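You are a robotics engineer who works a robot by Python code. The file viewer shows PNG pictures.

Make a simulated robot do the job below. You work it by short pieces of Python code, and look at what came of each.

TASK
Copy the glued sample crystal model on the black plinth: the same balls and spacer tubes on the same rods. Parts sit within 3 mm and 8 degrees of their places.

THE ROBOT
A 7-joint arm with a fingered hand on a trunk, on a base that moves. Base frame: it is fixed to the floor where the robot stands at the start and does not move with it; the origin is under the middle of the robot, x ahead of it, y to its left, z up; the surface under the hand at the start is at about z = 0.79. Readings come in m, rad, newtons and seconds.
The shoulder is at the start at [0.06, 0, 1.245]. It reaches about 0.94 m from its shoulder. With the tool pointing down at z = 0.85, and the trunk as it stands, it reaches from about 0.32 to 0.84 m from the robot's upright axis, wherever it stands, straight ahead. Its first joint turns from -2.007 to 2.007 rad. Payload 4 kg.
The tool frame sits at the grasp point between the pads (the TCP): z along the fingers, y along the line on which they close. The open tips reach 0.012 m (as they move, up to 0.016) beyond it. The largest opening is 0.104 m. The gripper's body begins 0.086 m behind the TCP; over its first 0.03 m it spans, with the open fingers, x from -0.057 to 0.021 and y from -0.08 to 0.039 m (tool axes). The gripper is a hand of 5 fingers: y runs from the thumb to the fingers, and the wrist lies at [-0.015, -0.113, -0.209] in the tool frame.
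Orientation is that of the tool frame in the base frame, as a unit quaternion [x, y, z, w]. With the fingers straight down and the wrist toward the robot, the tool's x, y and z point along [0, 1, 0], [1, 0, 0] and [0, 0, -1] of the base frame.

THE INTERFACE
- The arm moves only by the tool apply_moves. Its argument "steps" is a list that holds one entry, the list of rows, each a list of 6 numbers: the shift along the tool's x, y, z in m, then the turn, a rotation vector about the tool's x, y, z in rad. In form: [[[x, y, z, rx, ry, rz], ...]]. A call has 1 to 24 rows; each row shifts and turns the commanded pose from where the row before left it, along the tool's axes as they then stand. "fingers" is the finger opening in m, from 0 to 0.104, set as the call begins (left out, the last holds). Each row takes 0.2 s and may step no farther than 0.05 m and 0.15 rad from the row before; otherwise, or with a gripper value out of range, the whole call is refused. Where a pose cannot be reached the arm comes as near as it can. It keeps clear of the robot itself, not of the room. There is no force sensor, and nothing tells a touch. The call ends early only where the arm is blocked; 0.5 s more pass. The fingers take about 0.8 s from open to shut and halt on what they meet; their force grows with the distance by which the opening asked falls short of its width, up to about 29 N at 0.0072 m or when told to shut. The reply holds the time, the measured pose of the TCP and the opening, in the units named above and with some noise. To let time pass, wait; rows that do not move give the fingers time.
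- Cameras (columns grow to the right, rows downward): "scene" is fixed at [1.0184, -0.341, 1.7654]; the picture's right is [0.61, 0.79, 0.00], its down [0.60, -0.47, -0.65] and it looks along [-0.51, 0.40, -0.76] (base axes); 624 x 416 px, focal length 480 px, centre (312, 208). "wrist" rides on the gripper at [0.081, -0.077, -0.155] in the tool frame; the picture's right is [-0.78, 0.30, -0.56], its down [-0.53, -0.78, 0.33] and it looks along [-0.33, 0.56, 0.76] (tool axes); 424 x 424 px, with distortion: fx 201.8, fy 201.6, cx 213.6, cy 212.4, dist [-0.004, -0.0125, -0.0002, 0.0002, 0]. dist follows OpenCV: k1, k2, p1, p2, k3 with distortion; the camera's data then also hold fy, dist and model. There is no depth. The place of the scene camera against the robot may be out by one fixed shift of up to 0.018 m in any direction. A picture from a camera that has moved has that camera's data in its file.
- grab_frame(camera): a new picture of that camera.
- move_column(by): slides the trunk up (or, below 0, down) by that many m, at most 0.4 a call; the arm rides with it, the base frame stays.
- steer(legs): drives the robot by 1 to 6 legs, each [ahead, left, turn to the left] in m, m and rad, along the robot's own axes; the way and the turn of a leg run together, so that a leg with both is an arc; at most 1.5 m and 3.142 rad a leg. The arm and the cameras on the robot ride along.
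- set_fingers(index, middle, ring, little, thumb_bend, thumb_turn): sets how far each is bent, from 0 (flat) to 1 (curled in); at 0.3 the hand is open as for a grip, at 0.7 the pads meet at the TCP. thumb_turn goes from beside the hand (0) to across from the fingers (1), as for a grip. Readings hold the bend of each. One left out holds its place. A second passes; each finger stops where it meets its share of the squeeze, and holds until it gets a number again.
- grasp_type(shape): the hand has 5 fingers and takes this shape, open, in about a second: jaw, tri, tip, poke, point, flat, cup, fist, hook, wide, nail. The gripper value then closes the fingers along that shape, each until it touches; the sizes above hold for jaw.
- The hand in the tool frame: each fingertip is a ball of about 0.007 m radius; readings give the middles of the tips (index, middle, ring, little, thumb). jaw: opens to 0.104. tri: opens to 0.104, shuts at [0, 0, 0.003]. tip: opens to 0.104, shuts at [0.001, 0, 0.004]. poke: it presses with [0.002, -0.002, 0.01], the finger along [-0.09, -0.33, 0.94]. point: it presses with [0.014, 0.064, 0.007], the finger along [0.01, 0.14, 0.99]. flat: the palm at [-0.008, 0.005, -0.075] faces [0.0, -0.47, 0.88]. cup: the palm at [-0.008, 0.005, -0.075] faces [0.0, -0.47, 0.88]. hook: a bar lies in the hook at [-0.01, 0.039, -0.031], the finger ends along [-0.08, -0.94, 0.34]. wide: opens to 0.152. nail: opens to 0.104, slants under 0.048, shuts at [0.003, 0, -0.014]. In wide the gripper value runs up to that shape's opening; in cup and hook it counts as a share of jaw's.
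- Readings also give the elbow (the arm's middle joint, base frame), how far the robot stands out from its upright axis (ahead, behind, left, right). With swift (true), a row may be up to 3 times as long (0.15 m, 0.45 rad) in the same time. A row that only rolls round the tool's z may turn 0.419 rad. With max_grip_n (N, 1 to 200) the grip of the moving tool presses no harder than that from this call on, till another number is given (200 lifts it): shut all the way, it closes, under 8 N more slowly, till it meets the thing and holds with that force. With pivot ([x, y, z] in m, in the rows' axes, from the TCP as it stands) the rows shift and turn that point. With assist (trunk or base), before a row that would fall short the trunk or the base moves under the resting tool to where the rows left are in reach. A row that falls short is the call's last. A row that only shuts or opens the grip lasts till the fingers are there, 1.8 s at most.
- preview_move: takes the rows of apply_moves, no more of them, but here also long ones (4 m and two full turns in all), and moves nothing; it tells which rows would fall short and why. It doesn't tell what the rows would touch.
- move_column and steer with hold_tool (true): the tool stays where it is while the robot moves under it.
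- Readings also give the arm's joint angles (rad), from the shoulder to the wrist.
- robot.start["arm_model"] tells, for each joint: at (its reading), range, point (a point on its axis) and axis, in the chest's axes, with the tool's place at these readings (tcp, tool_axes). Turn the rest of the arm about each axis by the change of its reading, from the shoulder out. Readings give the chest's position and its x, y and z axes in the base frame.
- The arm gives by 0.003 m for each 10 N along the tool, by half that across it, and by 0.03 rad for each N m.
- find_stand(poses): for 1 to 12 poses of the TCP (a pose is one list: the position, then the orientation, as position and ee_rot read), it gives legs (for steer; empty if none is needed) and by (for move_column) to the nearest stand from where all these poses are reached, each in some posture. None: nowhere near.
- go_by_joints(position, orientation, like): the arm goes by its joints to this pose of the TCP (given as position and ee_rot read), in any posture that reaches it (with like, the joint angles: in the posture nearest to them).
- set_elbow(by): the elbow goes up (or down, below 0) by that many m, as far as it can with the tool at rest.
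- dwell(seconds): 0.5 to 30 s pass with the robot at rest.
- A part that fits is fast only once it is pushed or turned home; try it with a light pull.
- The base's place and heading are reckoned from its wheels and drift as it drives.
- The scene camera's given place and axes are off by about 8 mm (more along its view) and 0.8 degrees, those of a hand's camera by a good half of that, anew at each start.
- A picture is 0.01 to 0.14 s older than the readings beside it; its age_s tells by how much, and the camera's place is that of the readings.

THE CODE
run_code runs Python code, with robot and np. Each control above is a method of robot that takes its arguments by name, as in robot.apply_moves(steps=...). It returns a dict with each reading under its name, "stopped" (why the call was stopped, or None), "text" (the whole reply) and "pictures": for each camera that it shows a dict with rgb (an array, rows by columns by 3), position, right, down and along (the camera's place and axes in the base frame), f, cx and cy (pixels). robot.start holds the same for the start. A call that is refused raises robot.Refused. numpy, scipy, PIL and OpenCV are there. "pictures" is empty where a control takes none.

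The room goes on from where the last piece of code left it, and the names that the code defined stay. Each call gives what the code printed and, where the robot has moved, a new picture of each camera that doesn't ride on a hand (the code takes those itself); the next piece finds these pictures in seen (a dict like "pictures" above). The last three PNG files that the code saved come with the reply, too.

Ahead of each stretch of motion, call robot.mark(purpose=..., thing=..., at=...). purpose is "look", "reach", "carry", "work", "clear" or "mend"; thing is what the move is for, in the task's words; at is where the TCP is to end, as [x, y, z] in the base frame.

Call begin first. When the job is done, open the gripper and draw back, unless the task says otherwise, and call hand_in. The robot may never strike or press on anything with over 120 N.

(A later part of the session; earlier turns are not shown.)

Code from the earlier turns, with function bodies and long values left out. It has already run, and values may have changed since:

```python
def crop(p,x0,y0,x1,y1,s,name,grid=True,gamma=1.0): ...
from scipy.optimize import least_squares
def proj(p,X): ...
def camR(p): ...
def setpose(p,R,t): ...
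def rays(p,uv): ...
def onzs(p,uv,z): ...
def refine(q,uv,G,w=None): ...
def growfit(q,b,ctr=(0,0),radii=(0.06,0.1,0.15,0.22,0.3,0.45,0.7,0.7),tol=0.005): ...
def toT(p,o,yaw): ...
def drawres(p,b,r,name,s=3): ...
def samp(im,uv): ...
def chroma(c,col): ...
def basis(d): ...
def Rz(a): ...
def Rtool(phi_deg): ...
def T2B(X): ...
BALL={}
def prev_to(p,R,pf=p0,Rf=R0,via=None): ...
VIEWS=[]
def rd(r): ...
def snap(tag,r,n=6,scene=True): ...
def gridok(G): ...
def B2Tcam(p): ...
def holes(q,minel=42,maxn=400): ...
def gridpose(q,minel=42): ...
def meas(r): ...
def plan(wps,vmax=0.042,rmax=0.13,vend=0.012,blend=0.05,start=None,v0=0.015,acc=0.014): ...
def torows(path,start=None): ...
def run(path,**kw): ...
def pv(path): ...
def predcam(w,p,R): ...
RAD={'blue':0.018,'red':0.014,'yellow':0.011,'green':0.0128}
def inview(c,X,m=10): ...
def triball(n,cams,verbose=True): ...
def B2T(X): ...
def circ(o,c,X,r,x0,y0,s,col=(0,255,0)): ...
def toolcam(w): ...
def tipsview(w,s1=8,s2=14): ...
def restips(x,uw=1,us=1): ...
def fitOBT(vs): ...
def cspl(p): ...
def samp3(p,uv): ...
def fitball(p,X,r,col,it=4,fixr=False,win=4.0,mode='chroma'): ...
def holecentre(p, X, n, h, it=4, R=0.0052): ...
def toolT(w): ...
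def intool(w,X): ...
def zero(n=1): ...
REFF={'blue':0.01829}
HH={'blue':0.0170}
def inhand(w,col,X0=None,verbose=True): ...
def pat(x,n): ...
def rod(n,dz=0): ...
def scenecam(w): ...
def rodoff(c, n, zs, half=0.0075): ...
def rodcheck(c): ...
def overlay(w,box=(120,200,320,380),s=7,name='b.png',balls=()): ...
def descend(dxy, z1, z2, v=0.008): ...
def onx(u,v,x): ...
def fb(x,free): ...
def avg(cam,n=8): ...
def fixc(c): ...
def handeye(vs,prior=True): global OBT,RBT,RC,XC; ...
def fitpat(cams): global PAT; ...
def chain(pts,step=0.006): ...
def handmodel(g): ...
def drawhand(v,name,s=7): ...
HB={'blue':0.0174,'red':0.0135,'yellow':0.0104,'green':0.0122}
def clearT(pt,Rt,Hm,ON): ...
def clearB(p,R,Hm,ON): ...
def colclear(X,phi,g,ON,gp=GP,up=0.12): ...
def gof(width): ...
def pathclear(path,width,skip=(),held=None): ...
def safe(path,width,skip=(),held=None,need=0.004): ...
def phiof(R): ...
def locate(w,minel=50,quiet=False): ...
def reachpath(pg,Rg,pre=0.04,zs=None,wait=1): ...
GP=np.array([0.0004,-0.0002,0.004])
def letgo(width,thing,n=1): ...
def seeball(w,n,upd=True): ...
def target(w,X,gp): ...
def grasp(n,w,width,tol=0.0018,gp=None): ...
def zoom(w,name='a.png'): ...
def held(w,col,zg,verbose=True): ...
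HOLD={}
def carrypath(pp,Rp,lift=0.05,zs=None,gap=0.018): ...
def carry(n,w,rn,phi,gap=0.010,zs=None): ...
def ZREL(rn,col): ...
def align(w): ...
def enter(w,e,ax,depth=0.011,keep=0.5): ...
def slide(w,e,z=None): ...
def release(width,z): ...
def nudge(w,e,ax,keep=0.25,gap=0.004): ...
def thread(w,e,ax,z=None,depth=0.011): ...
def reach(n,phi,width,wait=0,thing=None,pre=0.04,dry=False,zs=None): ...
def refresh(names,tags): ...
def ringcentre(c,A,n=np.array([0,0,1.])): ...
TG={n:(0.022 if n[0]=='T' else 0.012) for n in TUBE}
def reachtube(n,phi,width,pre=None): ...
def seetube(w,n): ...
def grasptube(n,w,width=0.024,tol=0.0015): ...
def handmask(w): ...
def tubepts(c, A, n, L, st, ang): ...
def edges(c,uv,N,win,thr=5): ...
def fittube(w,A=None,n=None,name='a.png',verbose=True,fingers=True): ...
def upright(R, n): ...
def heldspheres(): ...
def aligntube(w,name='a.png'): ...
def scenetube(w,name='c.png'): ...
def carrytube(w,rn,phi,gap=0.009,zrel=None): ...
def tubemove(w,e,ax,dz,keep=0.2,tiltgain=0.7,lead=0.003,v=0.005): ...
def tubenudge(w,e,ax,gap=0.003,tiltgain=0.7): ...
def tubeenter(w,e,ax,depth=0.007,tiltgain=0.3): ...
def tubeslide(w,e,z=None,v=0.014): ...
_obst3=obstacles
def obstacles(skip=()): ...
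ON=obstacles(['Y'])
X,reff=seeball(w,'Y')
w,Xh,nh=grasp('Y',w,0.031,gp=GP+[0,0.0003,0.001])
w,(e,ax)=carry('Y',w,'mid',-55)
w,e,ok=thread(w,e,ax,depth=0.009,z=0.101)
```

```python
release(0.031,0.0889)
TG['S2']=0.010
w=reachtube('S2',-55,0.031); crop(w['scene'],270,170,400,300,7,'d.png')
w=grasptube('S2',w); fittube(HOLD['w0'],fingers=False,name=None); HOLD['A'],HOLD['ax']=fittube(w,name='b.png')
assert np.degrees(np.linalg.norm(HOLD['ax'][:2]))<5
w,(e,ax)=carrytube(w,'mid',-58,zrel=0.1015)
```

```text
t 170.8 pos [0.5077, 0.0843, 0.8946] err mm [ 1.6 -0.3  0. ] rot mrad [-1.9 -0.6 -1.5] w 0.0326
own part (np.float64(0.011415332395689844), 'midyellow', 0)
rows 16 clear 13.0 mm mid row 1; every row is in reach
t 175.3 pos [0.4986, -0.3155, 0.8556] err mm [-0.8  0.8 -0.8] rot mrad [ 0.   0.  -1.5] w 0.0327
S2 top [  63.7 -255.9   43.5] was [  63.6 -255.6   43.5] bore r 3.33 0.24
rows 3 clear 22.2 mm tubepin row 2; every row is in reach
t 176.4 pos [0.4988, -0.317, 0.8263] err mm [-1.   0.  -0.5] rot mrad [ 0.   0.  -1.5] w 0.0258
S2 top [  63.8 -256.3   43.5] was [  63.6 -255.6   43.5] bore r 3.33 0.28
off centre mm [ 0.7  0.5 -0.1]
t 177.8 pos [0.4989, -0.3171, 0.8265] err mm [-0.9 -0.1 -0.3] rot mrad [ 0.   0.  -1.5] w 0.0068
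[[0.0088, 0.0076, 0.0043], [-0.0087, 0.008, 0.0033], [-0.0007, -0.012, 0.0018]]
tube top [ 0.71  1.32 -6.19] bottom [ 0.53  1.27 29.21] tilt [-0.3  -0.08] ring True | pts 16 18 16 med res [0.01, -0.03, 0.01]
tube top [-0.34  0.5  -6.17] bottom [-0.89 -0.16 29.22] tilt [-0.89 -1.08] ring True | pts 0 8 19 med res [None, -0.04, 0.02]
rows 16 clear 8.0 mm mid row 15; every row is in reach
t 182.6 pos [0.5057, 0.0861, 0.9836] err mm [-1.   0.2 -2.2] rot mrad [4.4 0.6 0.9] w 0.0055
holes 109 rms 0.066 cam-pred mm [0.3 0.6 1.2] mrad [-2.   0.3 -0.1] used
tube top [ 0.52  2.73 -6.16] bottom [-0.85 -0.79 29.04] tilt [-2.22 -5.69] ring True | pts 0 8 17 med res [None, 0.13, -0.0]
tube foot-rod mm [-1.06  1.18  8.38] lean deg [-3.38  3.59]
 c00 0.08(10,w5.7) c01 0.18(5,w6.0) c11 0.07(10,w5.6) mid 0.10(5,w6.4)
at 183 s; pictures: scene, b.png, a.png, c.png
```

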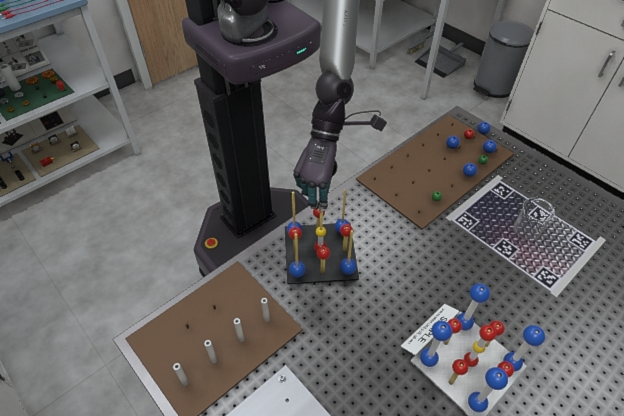

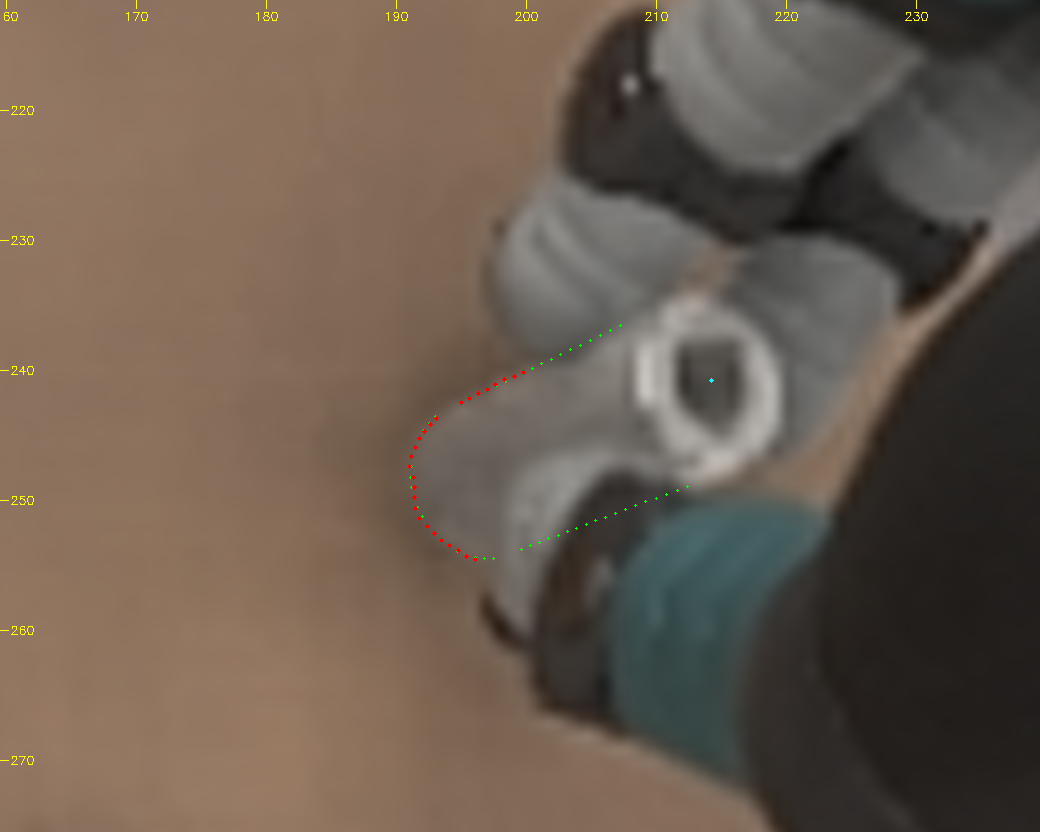

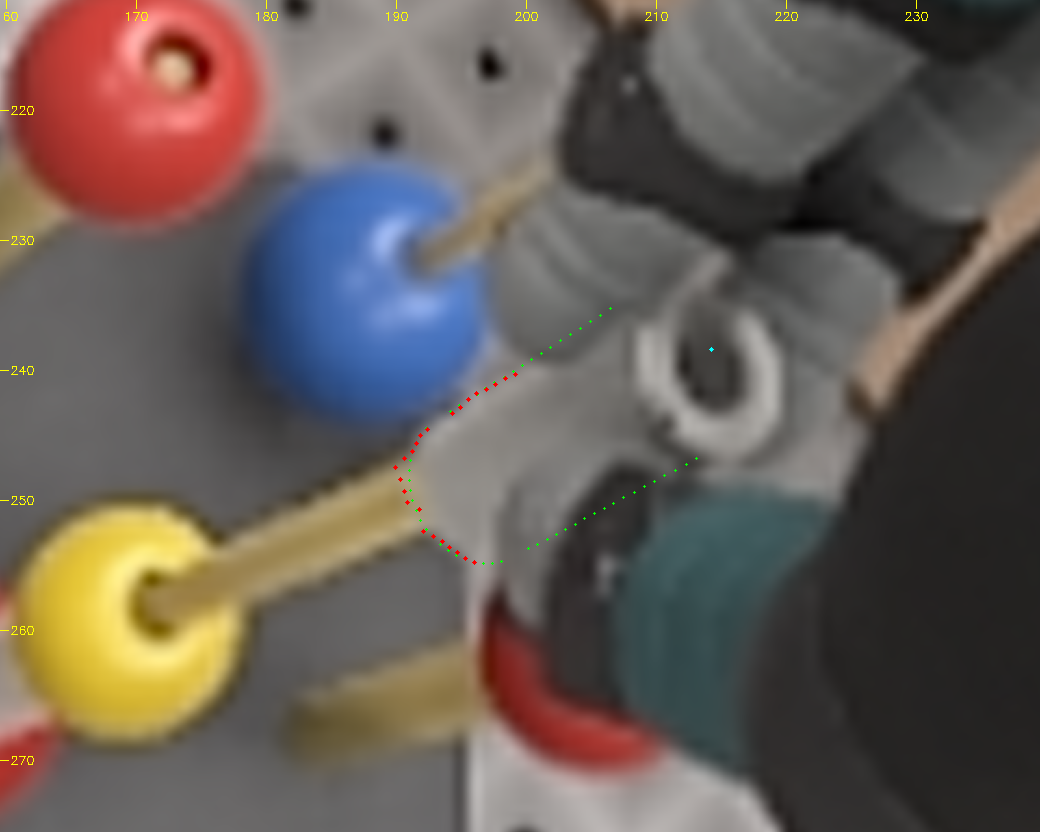

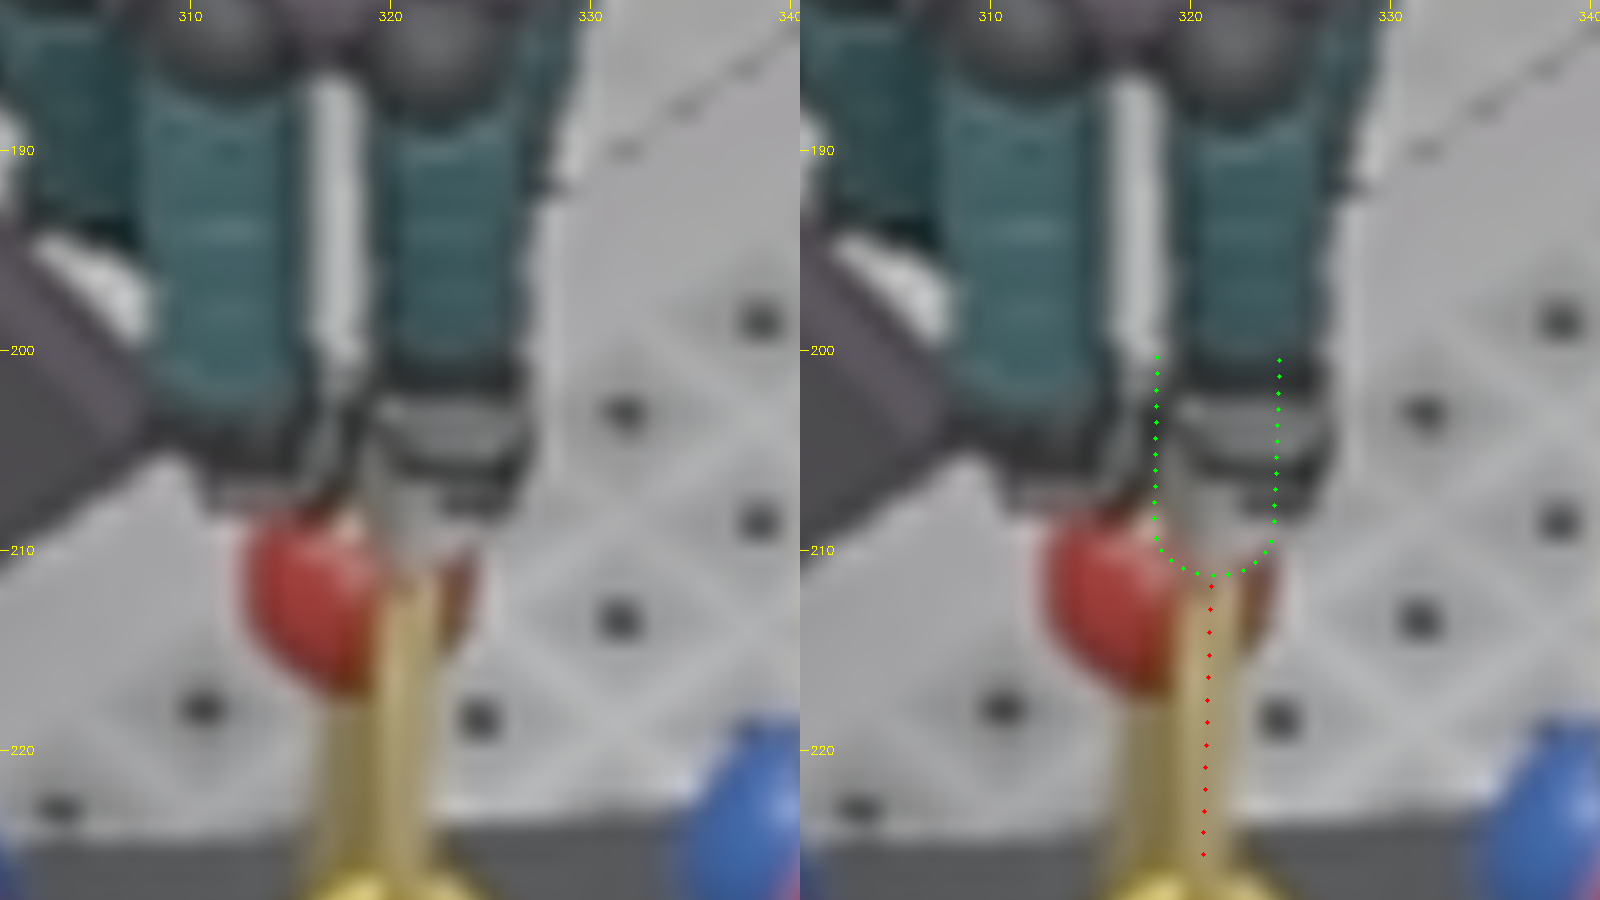

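```python
def ringedges(c,A,n):
    a,b=basis(n); th=np.linspace(0,2*np.pi,48,endpoint=False); U=np.cos(th)[:,None]*a+np.sin(th)[:,None]*b; C=A.copy()
    for it in range(4):
        rows=[]
        for r0,sg in((0.0034,1),(0.0066,-1)):
            t=r0+np.linspace(-0.0017,0.0017,35); g=samp3(c,proj(c,(C+t[None,:,None]*U[:,None]).reshape(-1,3))).mean(1).reshape(48,35); d=sg*np.gradient(g,axis=1)*10
            for i in range(48):
                j=np.argmax(d[i])
                if 2<j<32 and d[i,j]>12:
                    wt=np.clip(d[i]-0.6*d[i,j],0,None); rows.append((th[i],(wt*t).sum()/wt.sum()-r0,min(d[i,j]/40,1.5),sg))
        R_=np.array(rows)
        if len(R_)<20: return None
        s=least_squares(lambda x:np.r_[(x[0]*np.cos(R_[:,0])+x[1]*np.sin(R_[:,0])+np.where(R_[:,3]>0,x[2],x[3])-R_[:,1])*R_[:,2]*1000,x[2:]*3000],np.zeros(4),loss='cauchy',f_scale=0.2,x_scale=0.001)
        C=C+s.x[0]*a+s.x[1]*b
    return C,0.0034+s.x[2],0.0
_ringc=ringcentre
def ringcentre(c,A,n=np.array([0,0,1.])):
    try: H,rad,dk=_ringc(c,A,n)
    except Exception: H=A
    st=H if np.isfinite(H).all() and np.linalg.norm(H-A)>0.0028 or not HOLD.get('tracked') else A
    o=ringedges(c,st if np.isfinite(st).all() else A,n)
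    return o if o is not None else (A,0.0,1.0)
HOLD['tracked']=True
vg=[v for v in VIEWS if v['tag']=='grip S2'][0]
HOLD['A'],HOLD['ax']=fittube(vg,A=np.array([-0.0003,0.0005,-0.0062]),n=np.array([0,0,1.]),name=None)
e,ax=aligntube(w)
```

```text
tube top [-0.26  0.32 -6.16] bottom [-0.91 -0.13 29.23] tilt [-1.05 -0.73] ring True | pts 0 8 19 med res [None, -0.05, 0.03]
tube top [-0.18  1.28 -6.13] bottom [-0.77 -0.42 29.22] tilt [-0.96 -2.76] ring True | pts 0 8 18 med res [None, -0.04, 0.07]
tube foot-rod mm [-0.81  0.89  8.2 ] lean deg [-0.89  1.59]
 c00 0.08(10,w5.7) c01 0.18(5,w6.0) c11 0.07(10,w5.6) mid 0.10(5,w6.4)
at 183 s; pictures: a.png
```

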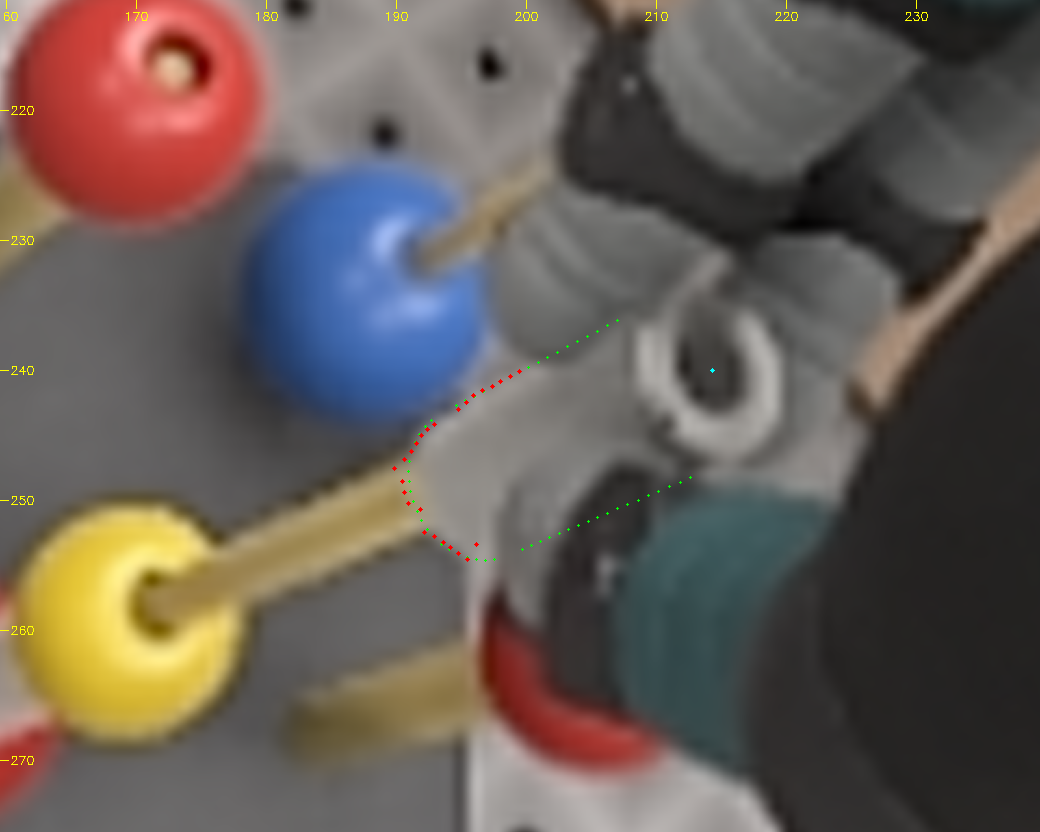

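```python
def threadtube(w,e,ax,tg=0.5):
    w,(e,ax)=tubenudge(w,e,ax,tiltgain=tg)
    if np.linalg.norm(e[:2])>0.0014: w,(e,ax)=tubenudge(w,e,ax,tiltgain=0)
    assert np.linalg.norm(e[:2])<0.0015 and e[2]>0
    w,e,ax,ok=tubeenter(w,e*[0.8,0.8,1],ax,tiltgain=0)
    if ok: w=tubeslide(w,e)
    return w,e,ax,ok
w,e,ax,ok=threadtube(w,e,ax)
```

```text
t 183.3 pos [0.5063, 0.0866, 0.9801] err mm [-0.8  1.1 -0.5] rot mrad [1.  2.5 0.7] w 0.0055
holes 102 rms 0.064 cam-pred mm [ 0.4  0.4 -0.8] mrad [-4.2  0.6  0.1] used
tube top [-0.12  1.37 -6.17] bottom [-0.89 -0.31 29.18] tilt [-1.25 -2.71] ring True | pts 0 8 19 med res [None, -0.14, 0.04]
tube foot-rod mm [-0.04  0.03  3.06] lean deg [-0.81  0.3 ]
 c00 0.24(10,w5.3) c01 0.11(5,w6.0) c11 0.08(10,w5.5) mid 0.18(4,w6.4)
t 184.5 pos [0.506, 0.0866, 0.9708] err mm [-1.   0.9  0.3] rot mrad [-2.8  1.3 -1.3] w 0.0055
holes 96 rms 0.067 cam-pred mm [ 0.3 -0.7 -0.7] mrad [0.  0.5 1.8] used
tube top [-0.13  1.37 -6.17] bottom [-0.83 -0.38 29.18] tilt [-1.14 -2.83] ring True | pts 0 7 18 med res [None, -0.22, 0.03]
tube foot-rod mm [-0.14 -0.31 -6.64] lean deg [-0.72  0.48]
 c00 0.23(10,w5.5) c01 0.18(6,w6.1) c11 0.08(10,w5.6) mid 0.17(4,w6.4)
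shift in hand 0.0 mm, tilt change 0.2, dz 0.3 ENTERED
clear (np.float64(0.02442536619223893), 'midyellow', 4)
t 186.0 pos [0.5063, 0.0858, 0.9171] err mm [-0.7  0.1 -2.6] rot mrad [-2.9  1.4  2.6] w 0.006
tube top [ 0.61  0.61 -6.09] bottom [-0.91 -0.31 29.26] tilt [-2.45 -1.49] ring False | pts 0 7 19 med res [None, 0.02, 0.05]
tube foot-rod mm [-1.000e-02 -6.100e-01 -5.904e+01] lean deg [-1.21 -1.26]
 c00 0.01(10,w5.8) c01 0.08(8,w6.0) c11 -0.14(10,w5.6) mid 0.15(1,w6.0)
foot z 0.1
at 186 s; pictures: scene, c.png, a.png, b.png
```

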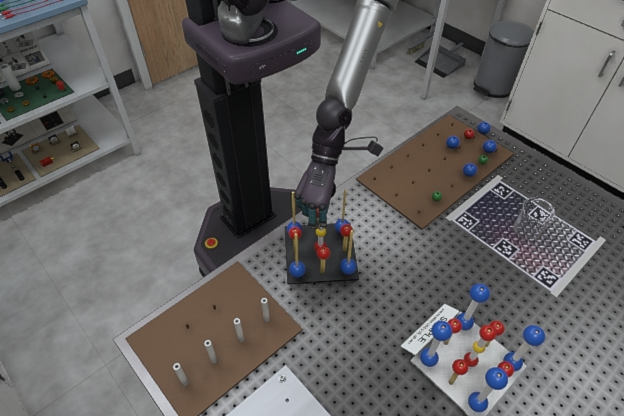

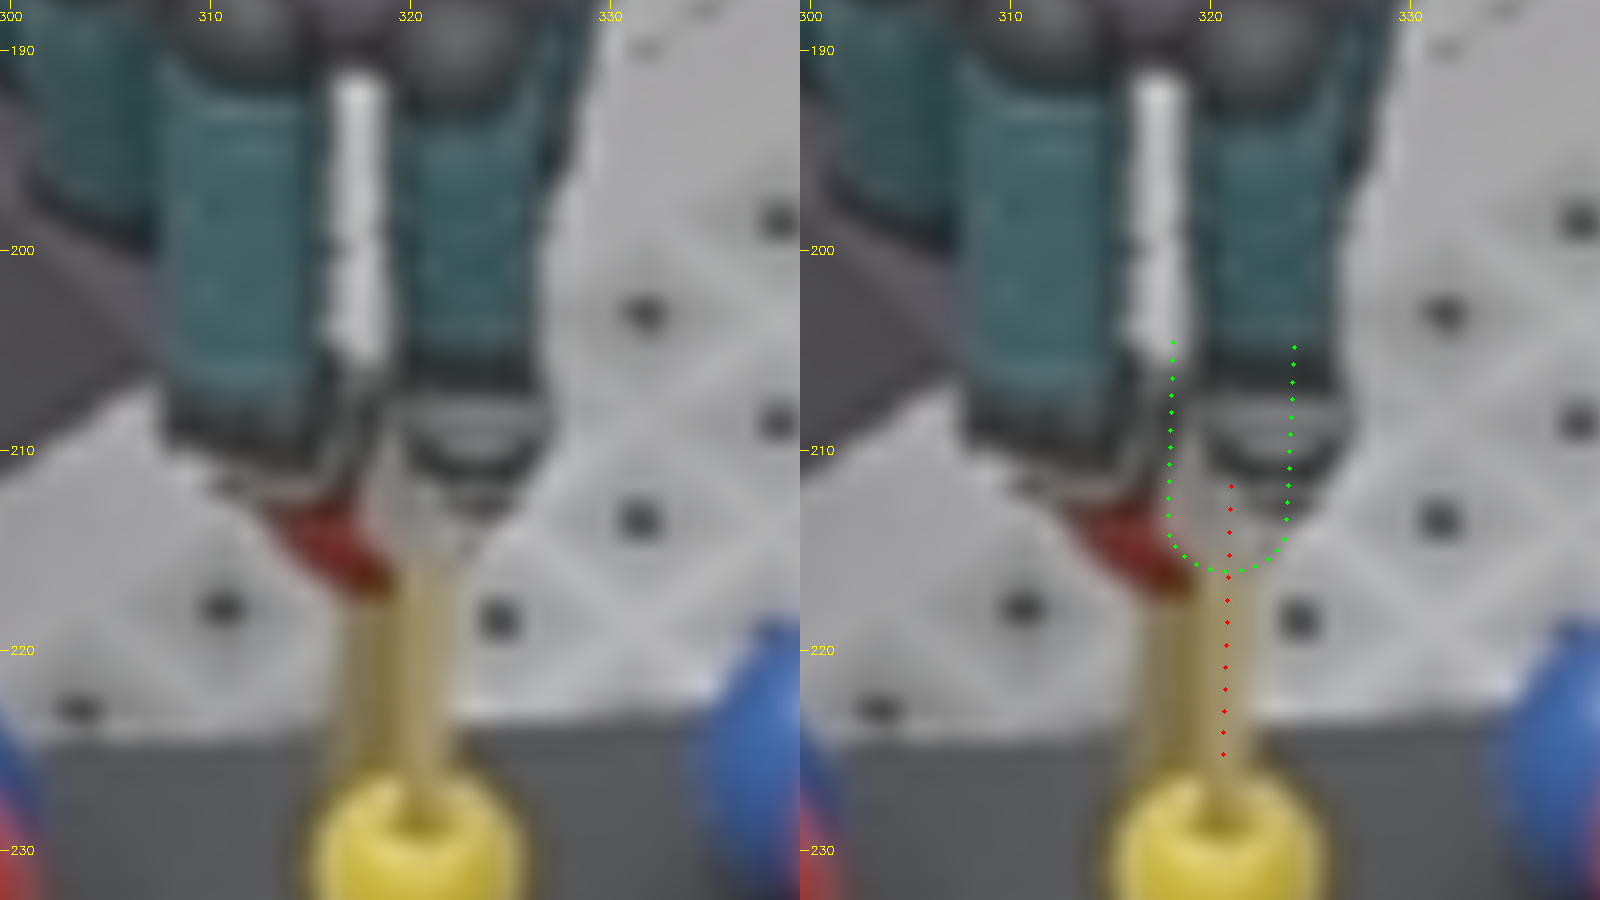

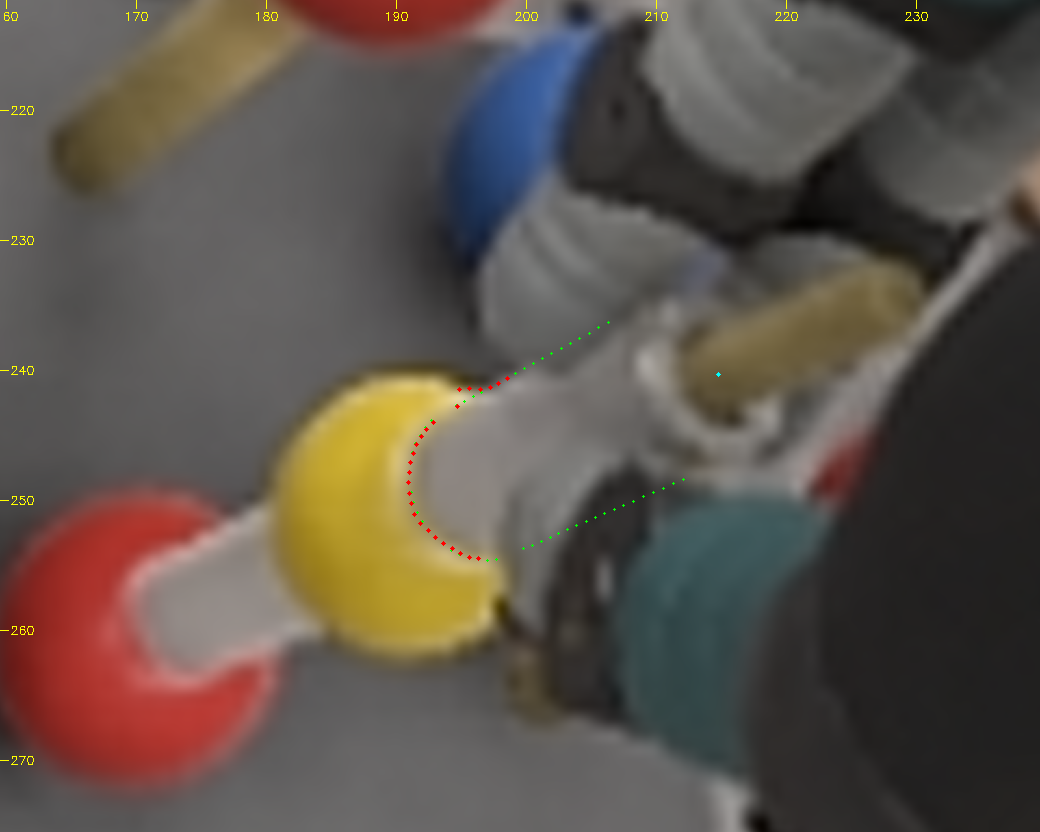

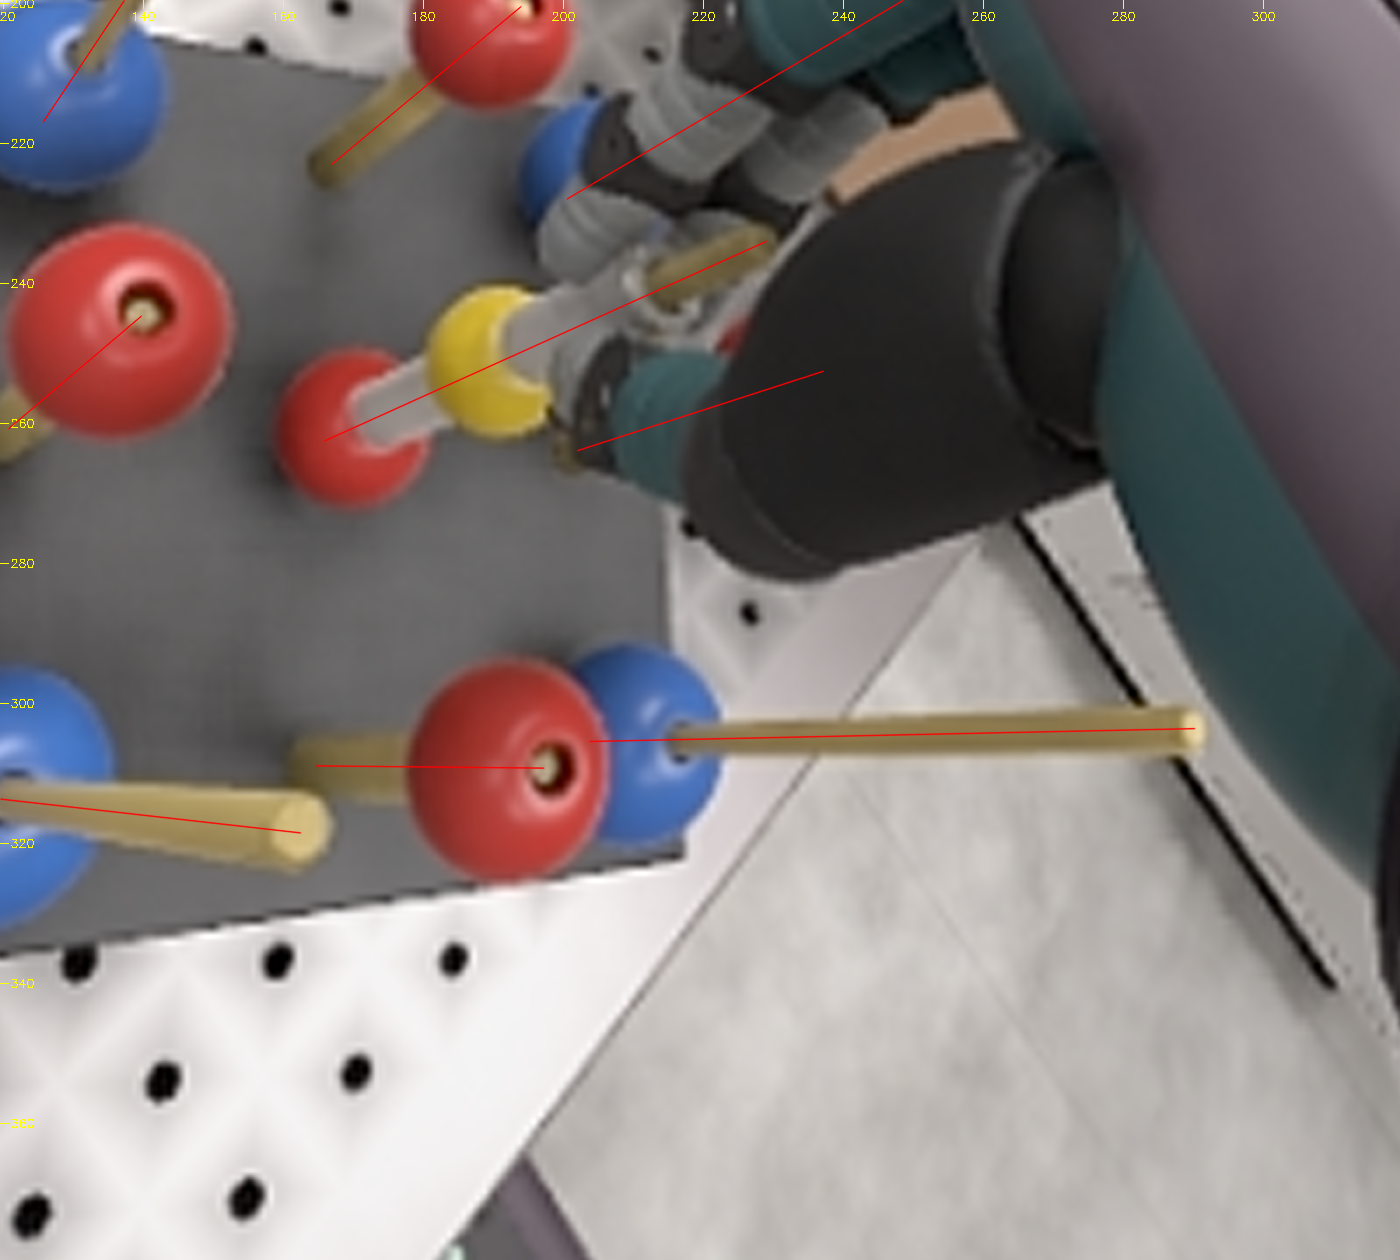

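```python
def picktube(n,phi,width=0.028):
    HOLD.pop('tracked',None)
    w=reachtube(n,phi,width); crop(w['scene'],270,170,400,300,7,'d.png')
    w=grasptube(n,w); A,n0=fittube(HOLD['w0'],fingers=False,name=None); HOLD['A'],HOLD['ax']=fittube(w,name='b.png'); HOLD['tracked']=True
    assert np.degrees(np.linalg.norm(HOLD['ax'][:2]))<5
    return w
release(0.028,(0.0995,0.135))
w=picktube('T1',-45)
w,(e,ax)=carrytube(w,'c10',-55,zrel=0.050)
```

```text
t 187.6 pos [0.5062, 0.0856, 0.9175] err mm [-0.8 -0.1 -2.2] rot mrad [-2.8  1.4  0.6] w 0.0293
own part (np.float64(0.007798041001183312), 'midshort', 0)
rows 12 clear 11.8 mm mid row 1; every row is in reach
t 191.2 pos [0.5762, -0.1197, 0.9045] err mm [-0.1  2.2 -0. ] rot mrad [-1.8 -0.8 -7.7] w 0.0293
holes 56 rms 0.065 cam-pred mm [-0.8 -1.5 -1. ] mrad [ 2.  -0.7  1.7] used
T1 top [153.8 -66.7  91.8] was [153.8 -66.9  91.8] bore r 3.37 0.0
rows 4 clear 24.3 mm T2 row 3; every row is in reach
t 192.6 pos [0.5759, -0.1206, 0.8629] err mm [-0.9  0.9 -0.9] rot mrad [-0.8  1.8 -7.7] w 0.0214
holes 45 rms 0.066 cam-pred mm [-1.2 -0.9 -0.4] mrad [ 1.6 -3.3  1.6] used
T1 top [154.  -66.9  91.8] was [153.8 -66.9  91.8] bore r 3.47 0.0
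off centre mm [ 0.3  1.2 -0.2]
t 193.8 pos [0.576, -0.1206, 0.863] err mm [-0.8  0.9 -0.8] rot mrad [-1.8 -0.8 -7.7] w 0.0045
[[0.0093, 0.0106, 0.0047], [-0.0081, 0.0116, 0.0044], [0.0005, -0.0079, 0.0019]]
tube top [  0.32   2.03 -18.2 ] bottom [ 0.16  1.72 65.1 ] tilt [-0.11 -0.21] ring True | pts 40 49 18 med res [-0.01, -0.0, -0.01]
tube top [ -1.3    5.06 -18.48] bottom [-6.000e-02  1.520e+00  6.473e+01] tilt [ 0.85 -2.43] ring True | pts 20 30 15 med res [-0.04, -0.06, -0.03]
rows 11 clear 8.0 mm c10 row 10; every row is in reach
t 196.9 pos [0.5214, 0.0076, 1.0259] err mm [-0.2  1.4  0.7] rot mrad [ 1.   2.1 -3.5] w 0.0023
holes 98 rms 0.055 cam-pred mm [0.1 0.1 0.4] mrad [-1.1 -0.8  2.2] used
tube top [ -0.11   3.84 -18.36] bottom [-0.46  0.96 64.89] tilt [-0.24 -1.98] ring True | pts 19 31 21 med res [-0.11, -0.01, 0.05]
tube foot-rod mm [-0.27  1.49 10.03] lean deg [-0.78 -0.95]
 c00 -0.12(10,w5.7) c01 -0.11(6,w5.8) c11 0.05(5,w5.7) c10 -0.05(10,w6.1) mid -0.02(2,w6.0)
at 197 s; pictures: scene, b.png, a.png, c.png
```

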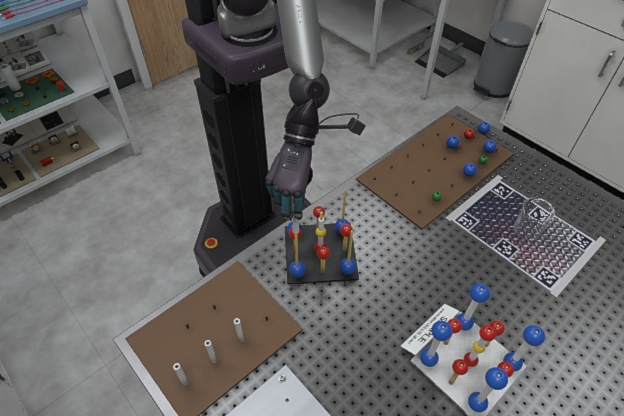

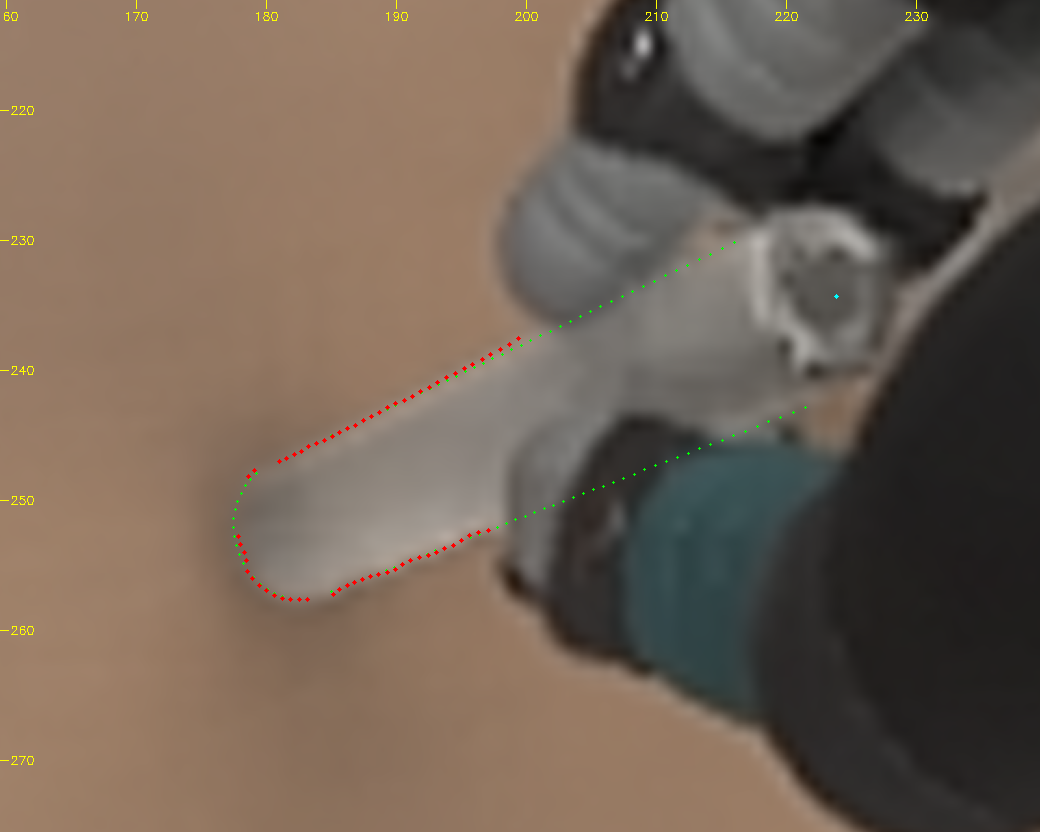

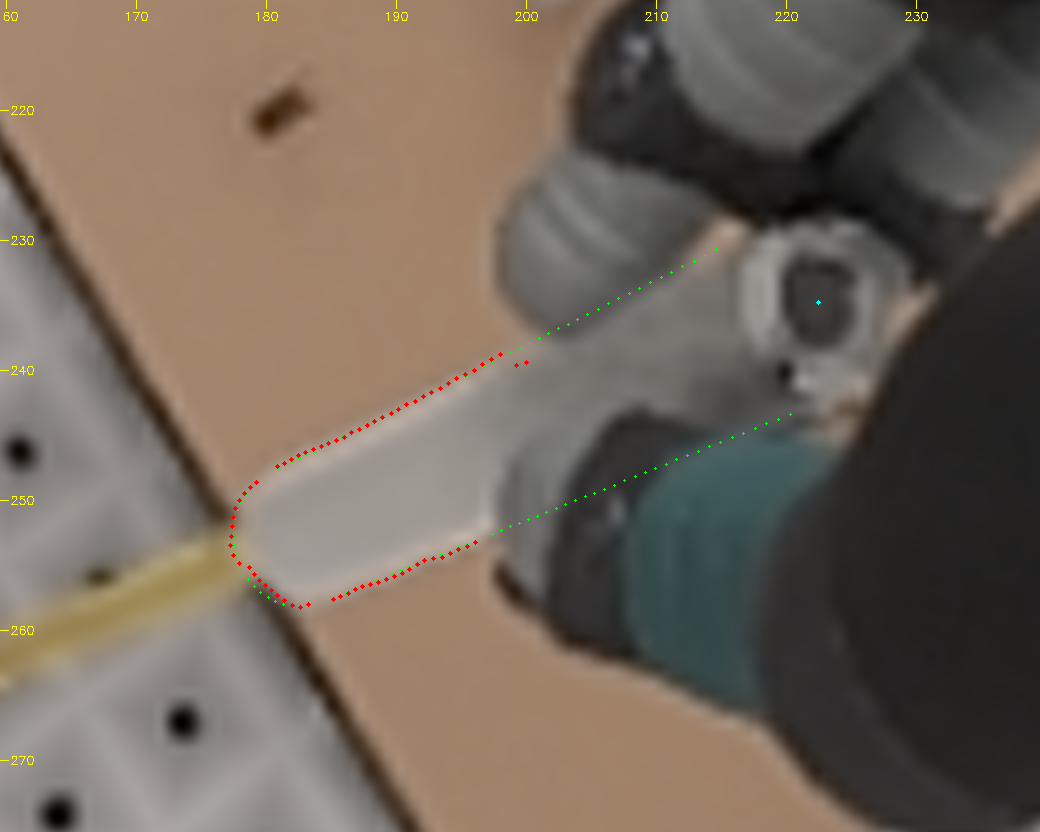

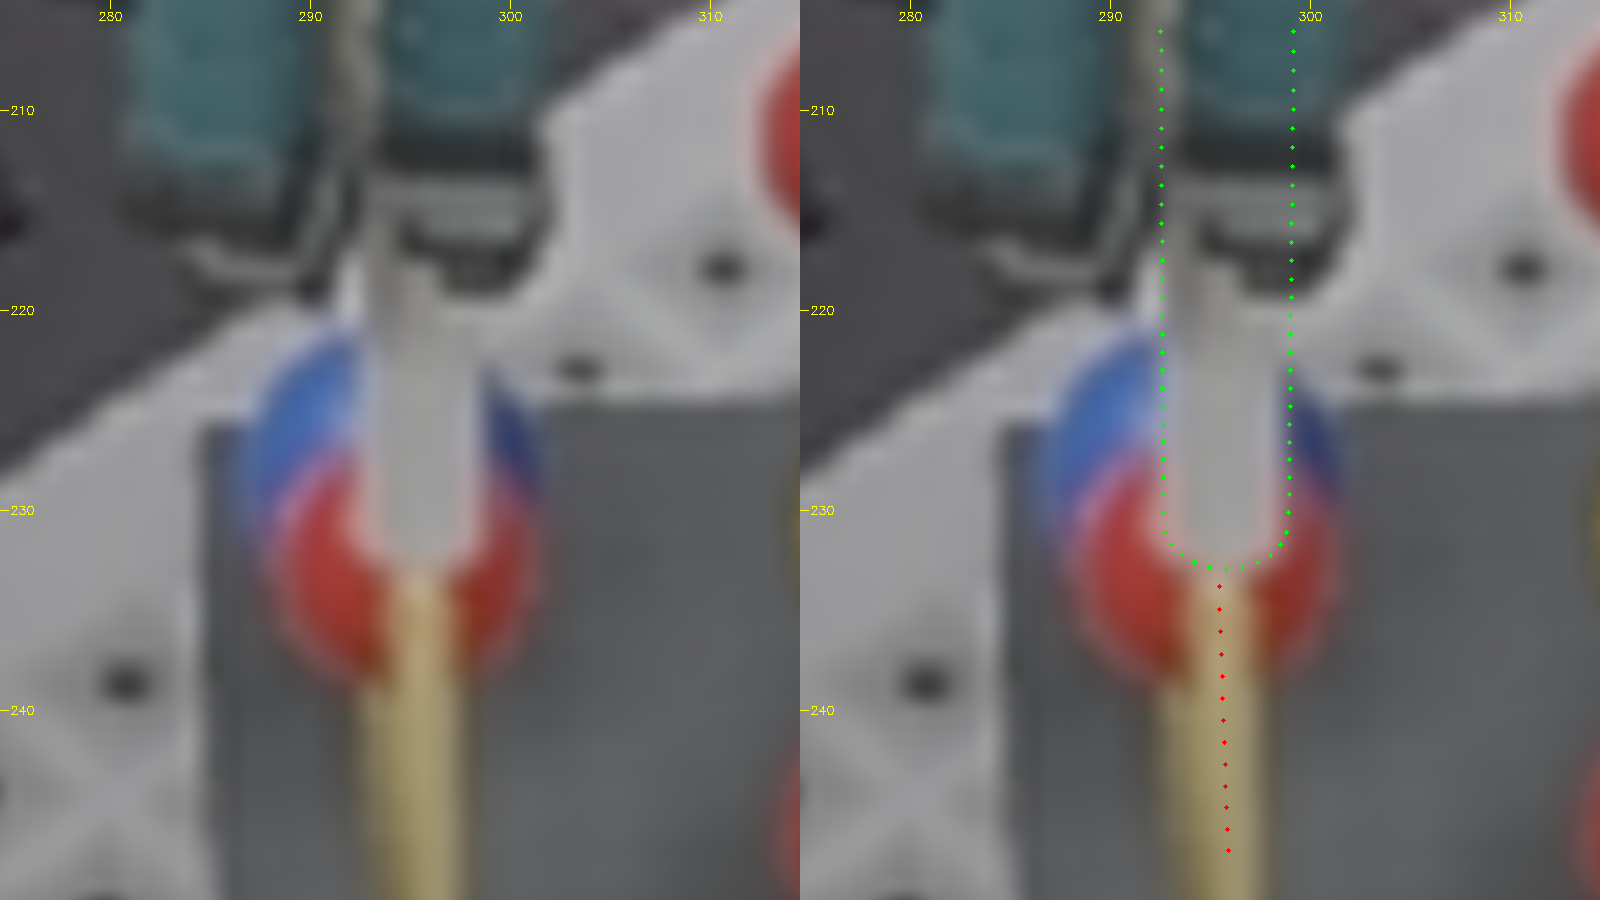

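```python
w,e,ax,ok=threadtube(w,e-[0.0002,0.0002,0],ax,tg=0.8)
```

```text
t 197.5 pos [0.5216, 0.005, 1.0193] err mm [0.1 0.6 1.1] rot mrad [ 0.2  3.7 -1.3] w 0.0023
holes 96 rms 0.054 cam-pred mm [-0.9 -0.6 -0.7] mrad [-0.9 -1.2 -0.2] used
tube top [ -0.11   3.78 -18.44] bottom [-1.08  1.68 64.83] tilt [-0.67 -1.44] ring True | pts 18 31 21 med res [-0.16, -0.03, -0.03]
tube foot-rod mm [-1.04 -1.8   2.29] lean deg [-0.31 -0.9 ]
 c00 -0.25(10,w5.6) c01 -0.15(6,w5.9) c11 0.16(5,w5.6) c10 -0.08(10,w6.1) mid -0.07(2,w5.8)
t 197.9 pos [0.5208, 0.0074, 1.0188] err mm [-1.6  1.1  0.6] rot mrad [ 0.2  3.7 -1.3] w 0.0023
holes 97 rms 0.061 cam-pred mm [ 0.6 -1.2 -0.9] mrad [-1.3 -1.   0.1] used
tube top [ -0.13   3.74 -18.42] bottom [-1.05  1.69 64.85] tilt [-0.64 -1.41] ring True | pts 18 31 21 med res [-0.16, -0.02, -0.0]
tube foot-rod mm [-0.13 -0.1   1.69] lean deg [-0.28 -0.94]
 c00 -0.24(10,w5.7) c01 -0.28(6,w6.0) c11 0.26(5,w5.7) c10 -0.03(10,w6.2) mid -0.06(2,w6.0)
t 199.1 pos [0.522, 0.0085, 1.0072] err mm [-0.2  1.9 -2.4] rot mrad [ 0.2  3.7 -1.3] w 0.0046
holes 94 rms 0.059 cam-pred mm [ 0.6 -1.3  0.9] mrad [-0.8 -0.8  0.4] used
tube top [  0.61   4.21 -18.37] bottom [-2.55  1.69 64.84] tilt [-2.17 -1.73] ring True | pts 17 32 21 med res [-0.13, -0.03, 0.02]
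tube foot-rod mm [-0.19  0.25 -8.17] lean deg [-1.77 -1.42]
 c00 -0.15(10,w5.7) c01 -0.14(6,w5.9) c11 0.11(5,w5.6) c10 -0.02(9,w6.1) mid 0.09(2,w6.0)
shift in hand 0.9 mm, tilt change 1.6, dz -2.4 ENTERED
clear (np.float64(0.022902175798267407), 'e3red', 8)
t 201.4 pos [0.52, 0.0064, 0.9052] err mm [-2.2 -0.2  0.5] rot mrad [ 2.7  2.4 -1.3] w 0.0046
tube top [ -0.02   4.64 -18.36] bottom [-1.36  2.53 64.9 ] tilt [-0.92 -1.45] ring False | pts 19 28 20 med res [-0.09, -0.05, -0.17]
tube foot-rod mm [  -0.4    -0.14 -111.69] lean deg [-0.51 -0.97]
 c00 -0.15(10,w5.7) c11 0.03(9,w5.8) c10 -0.06(2,w6.3) mid -0.04(4,w6.1)
foot z 0.0513
at 201 s; pictures: scene, c.png, a.png, b.png
```

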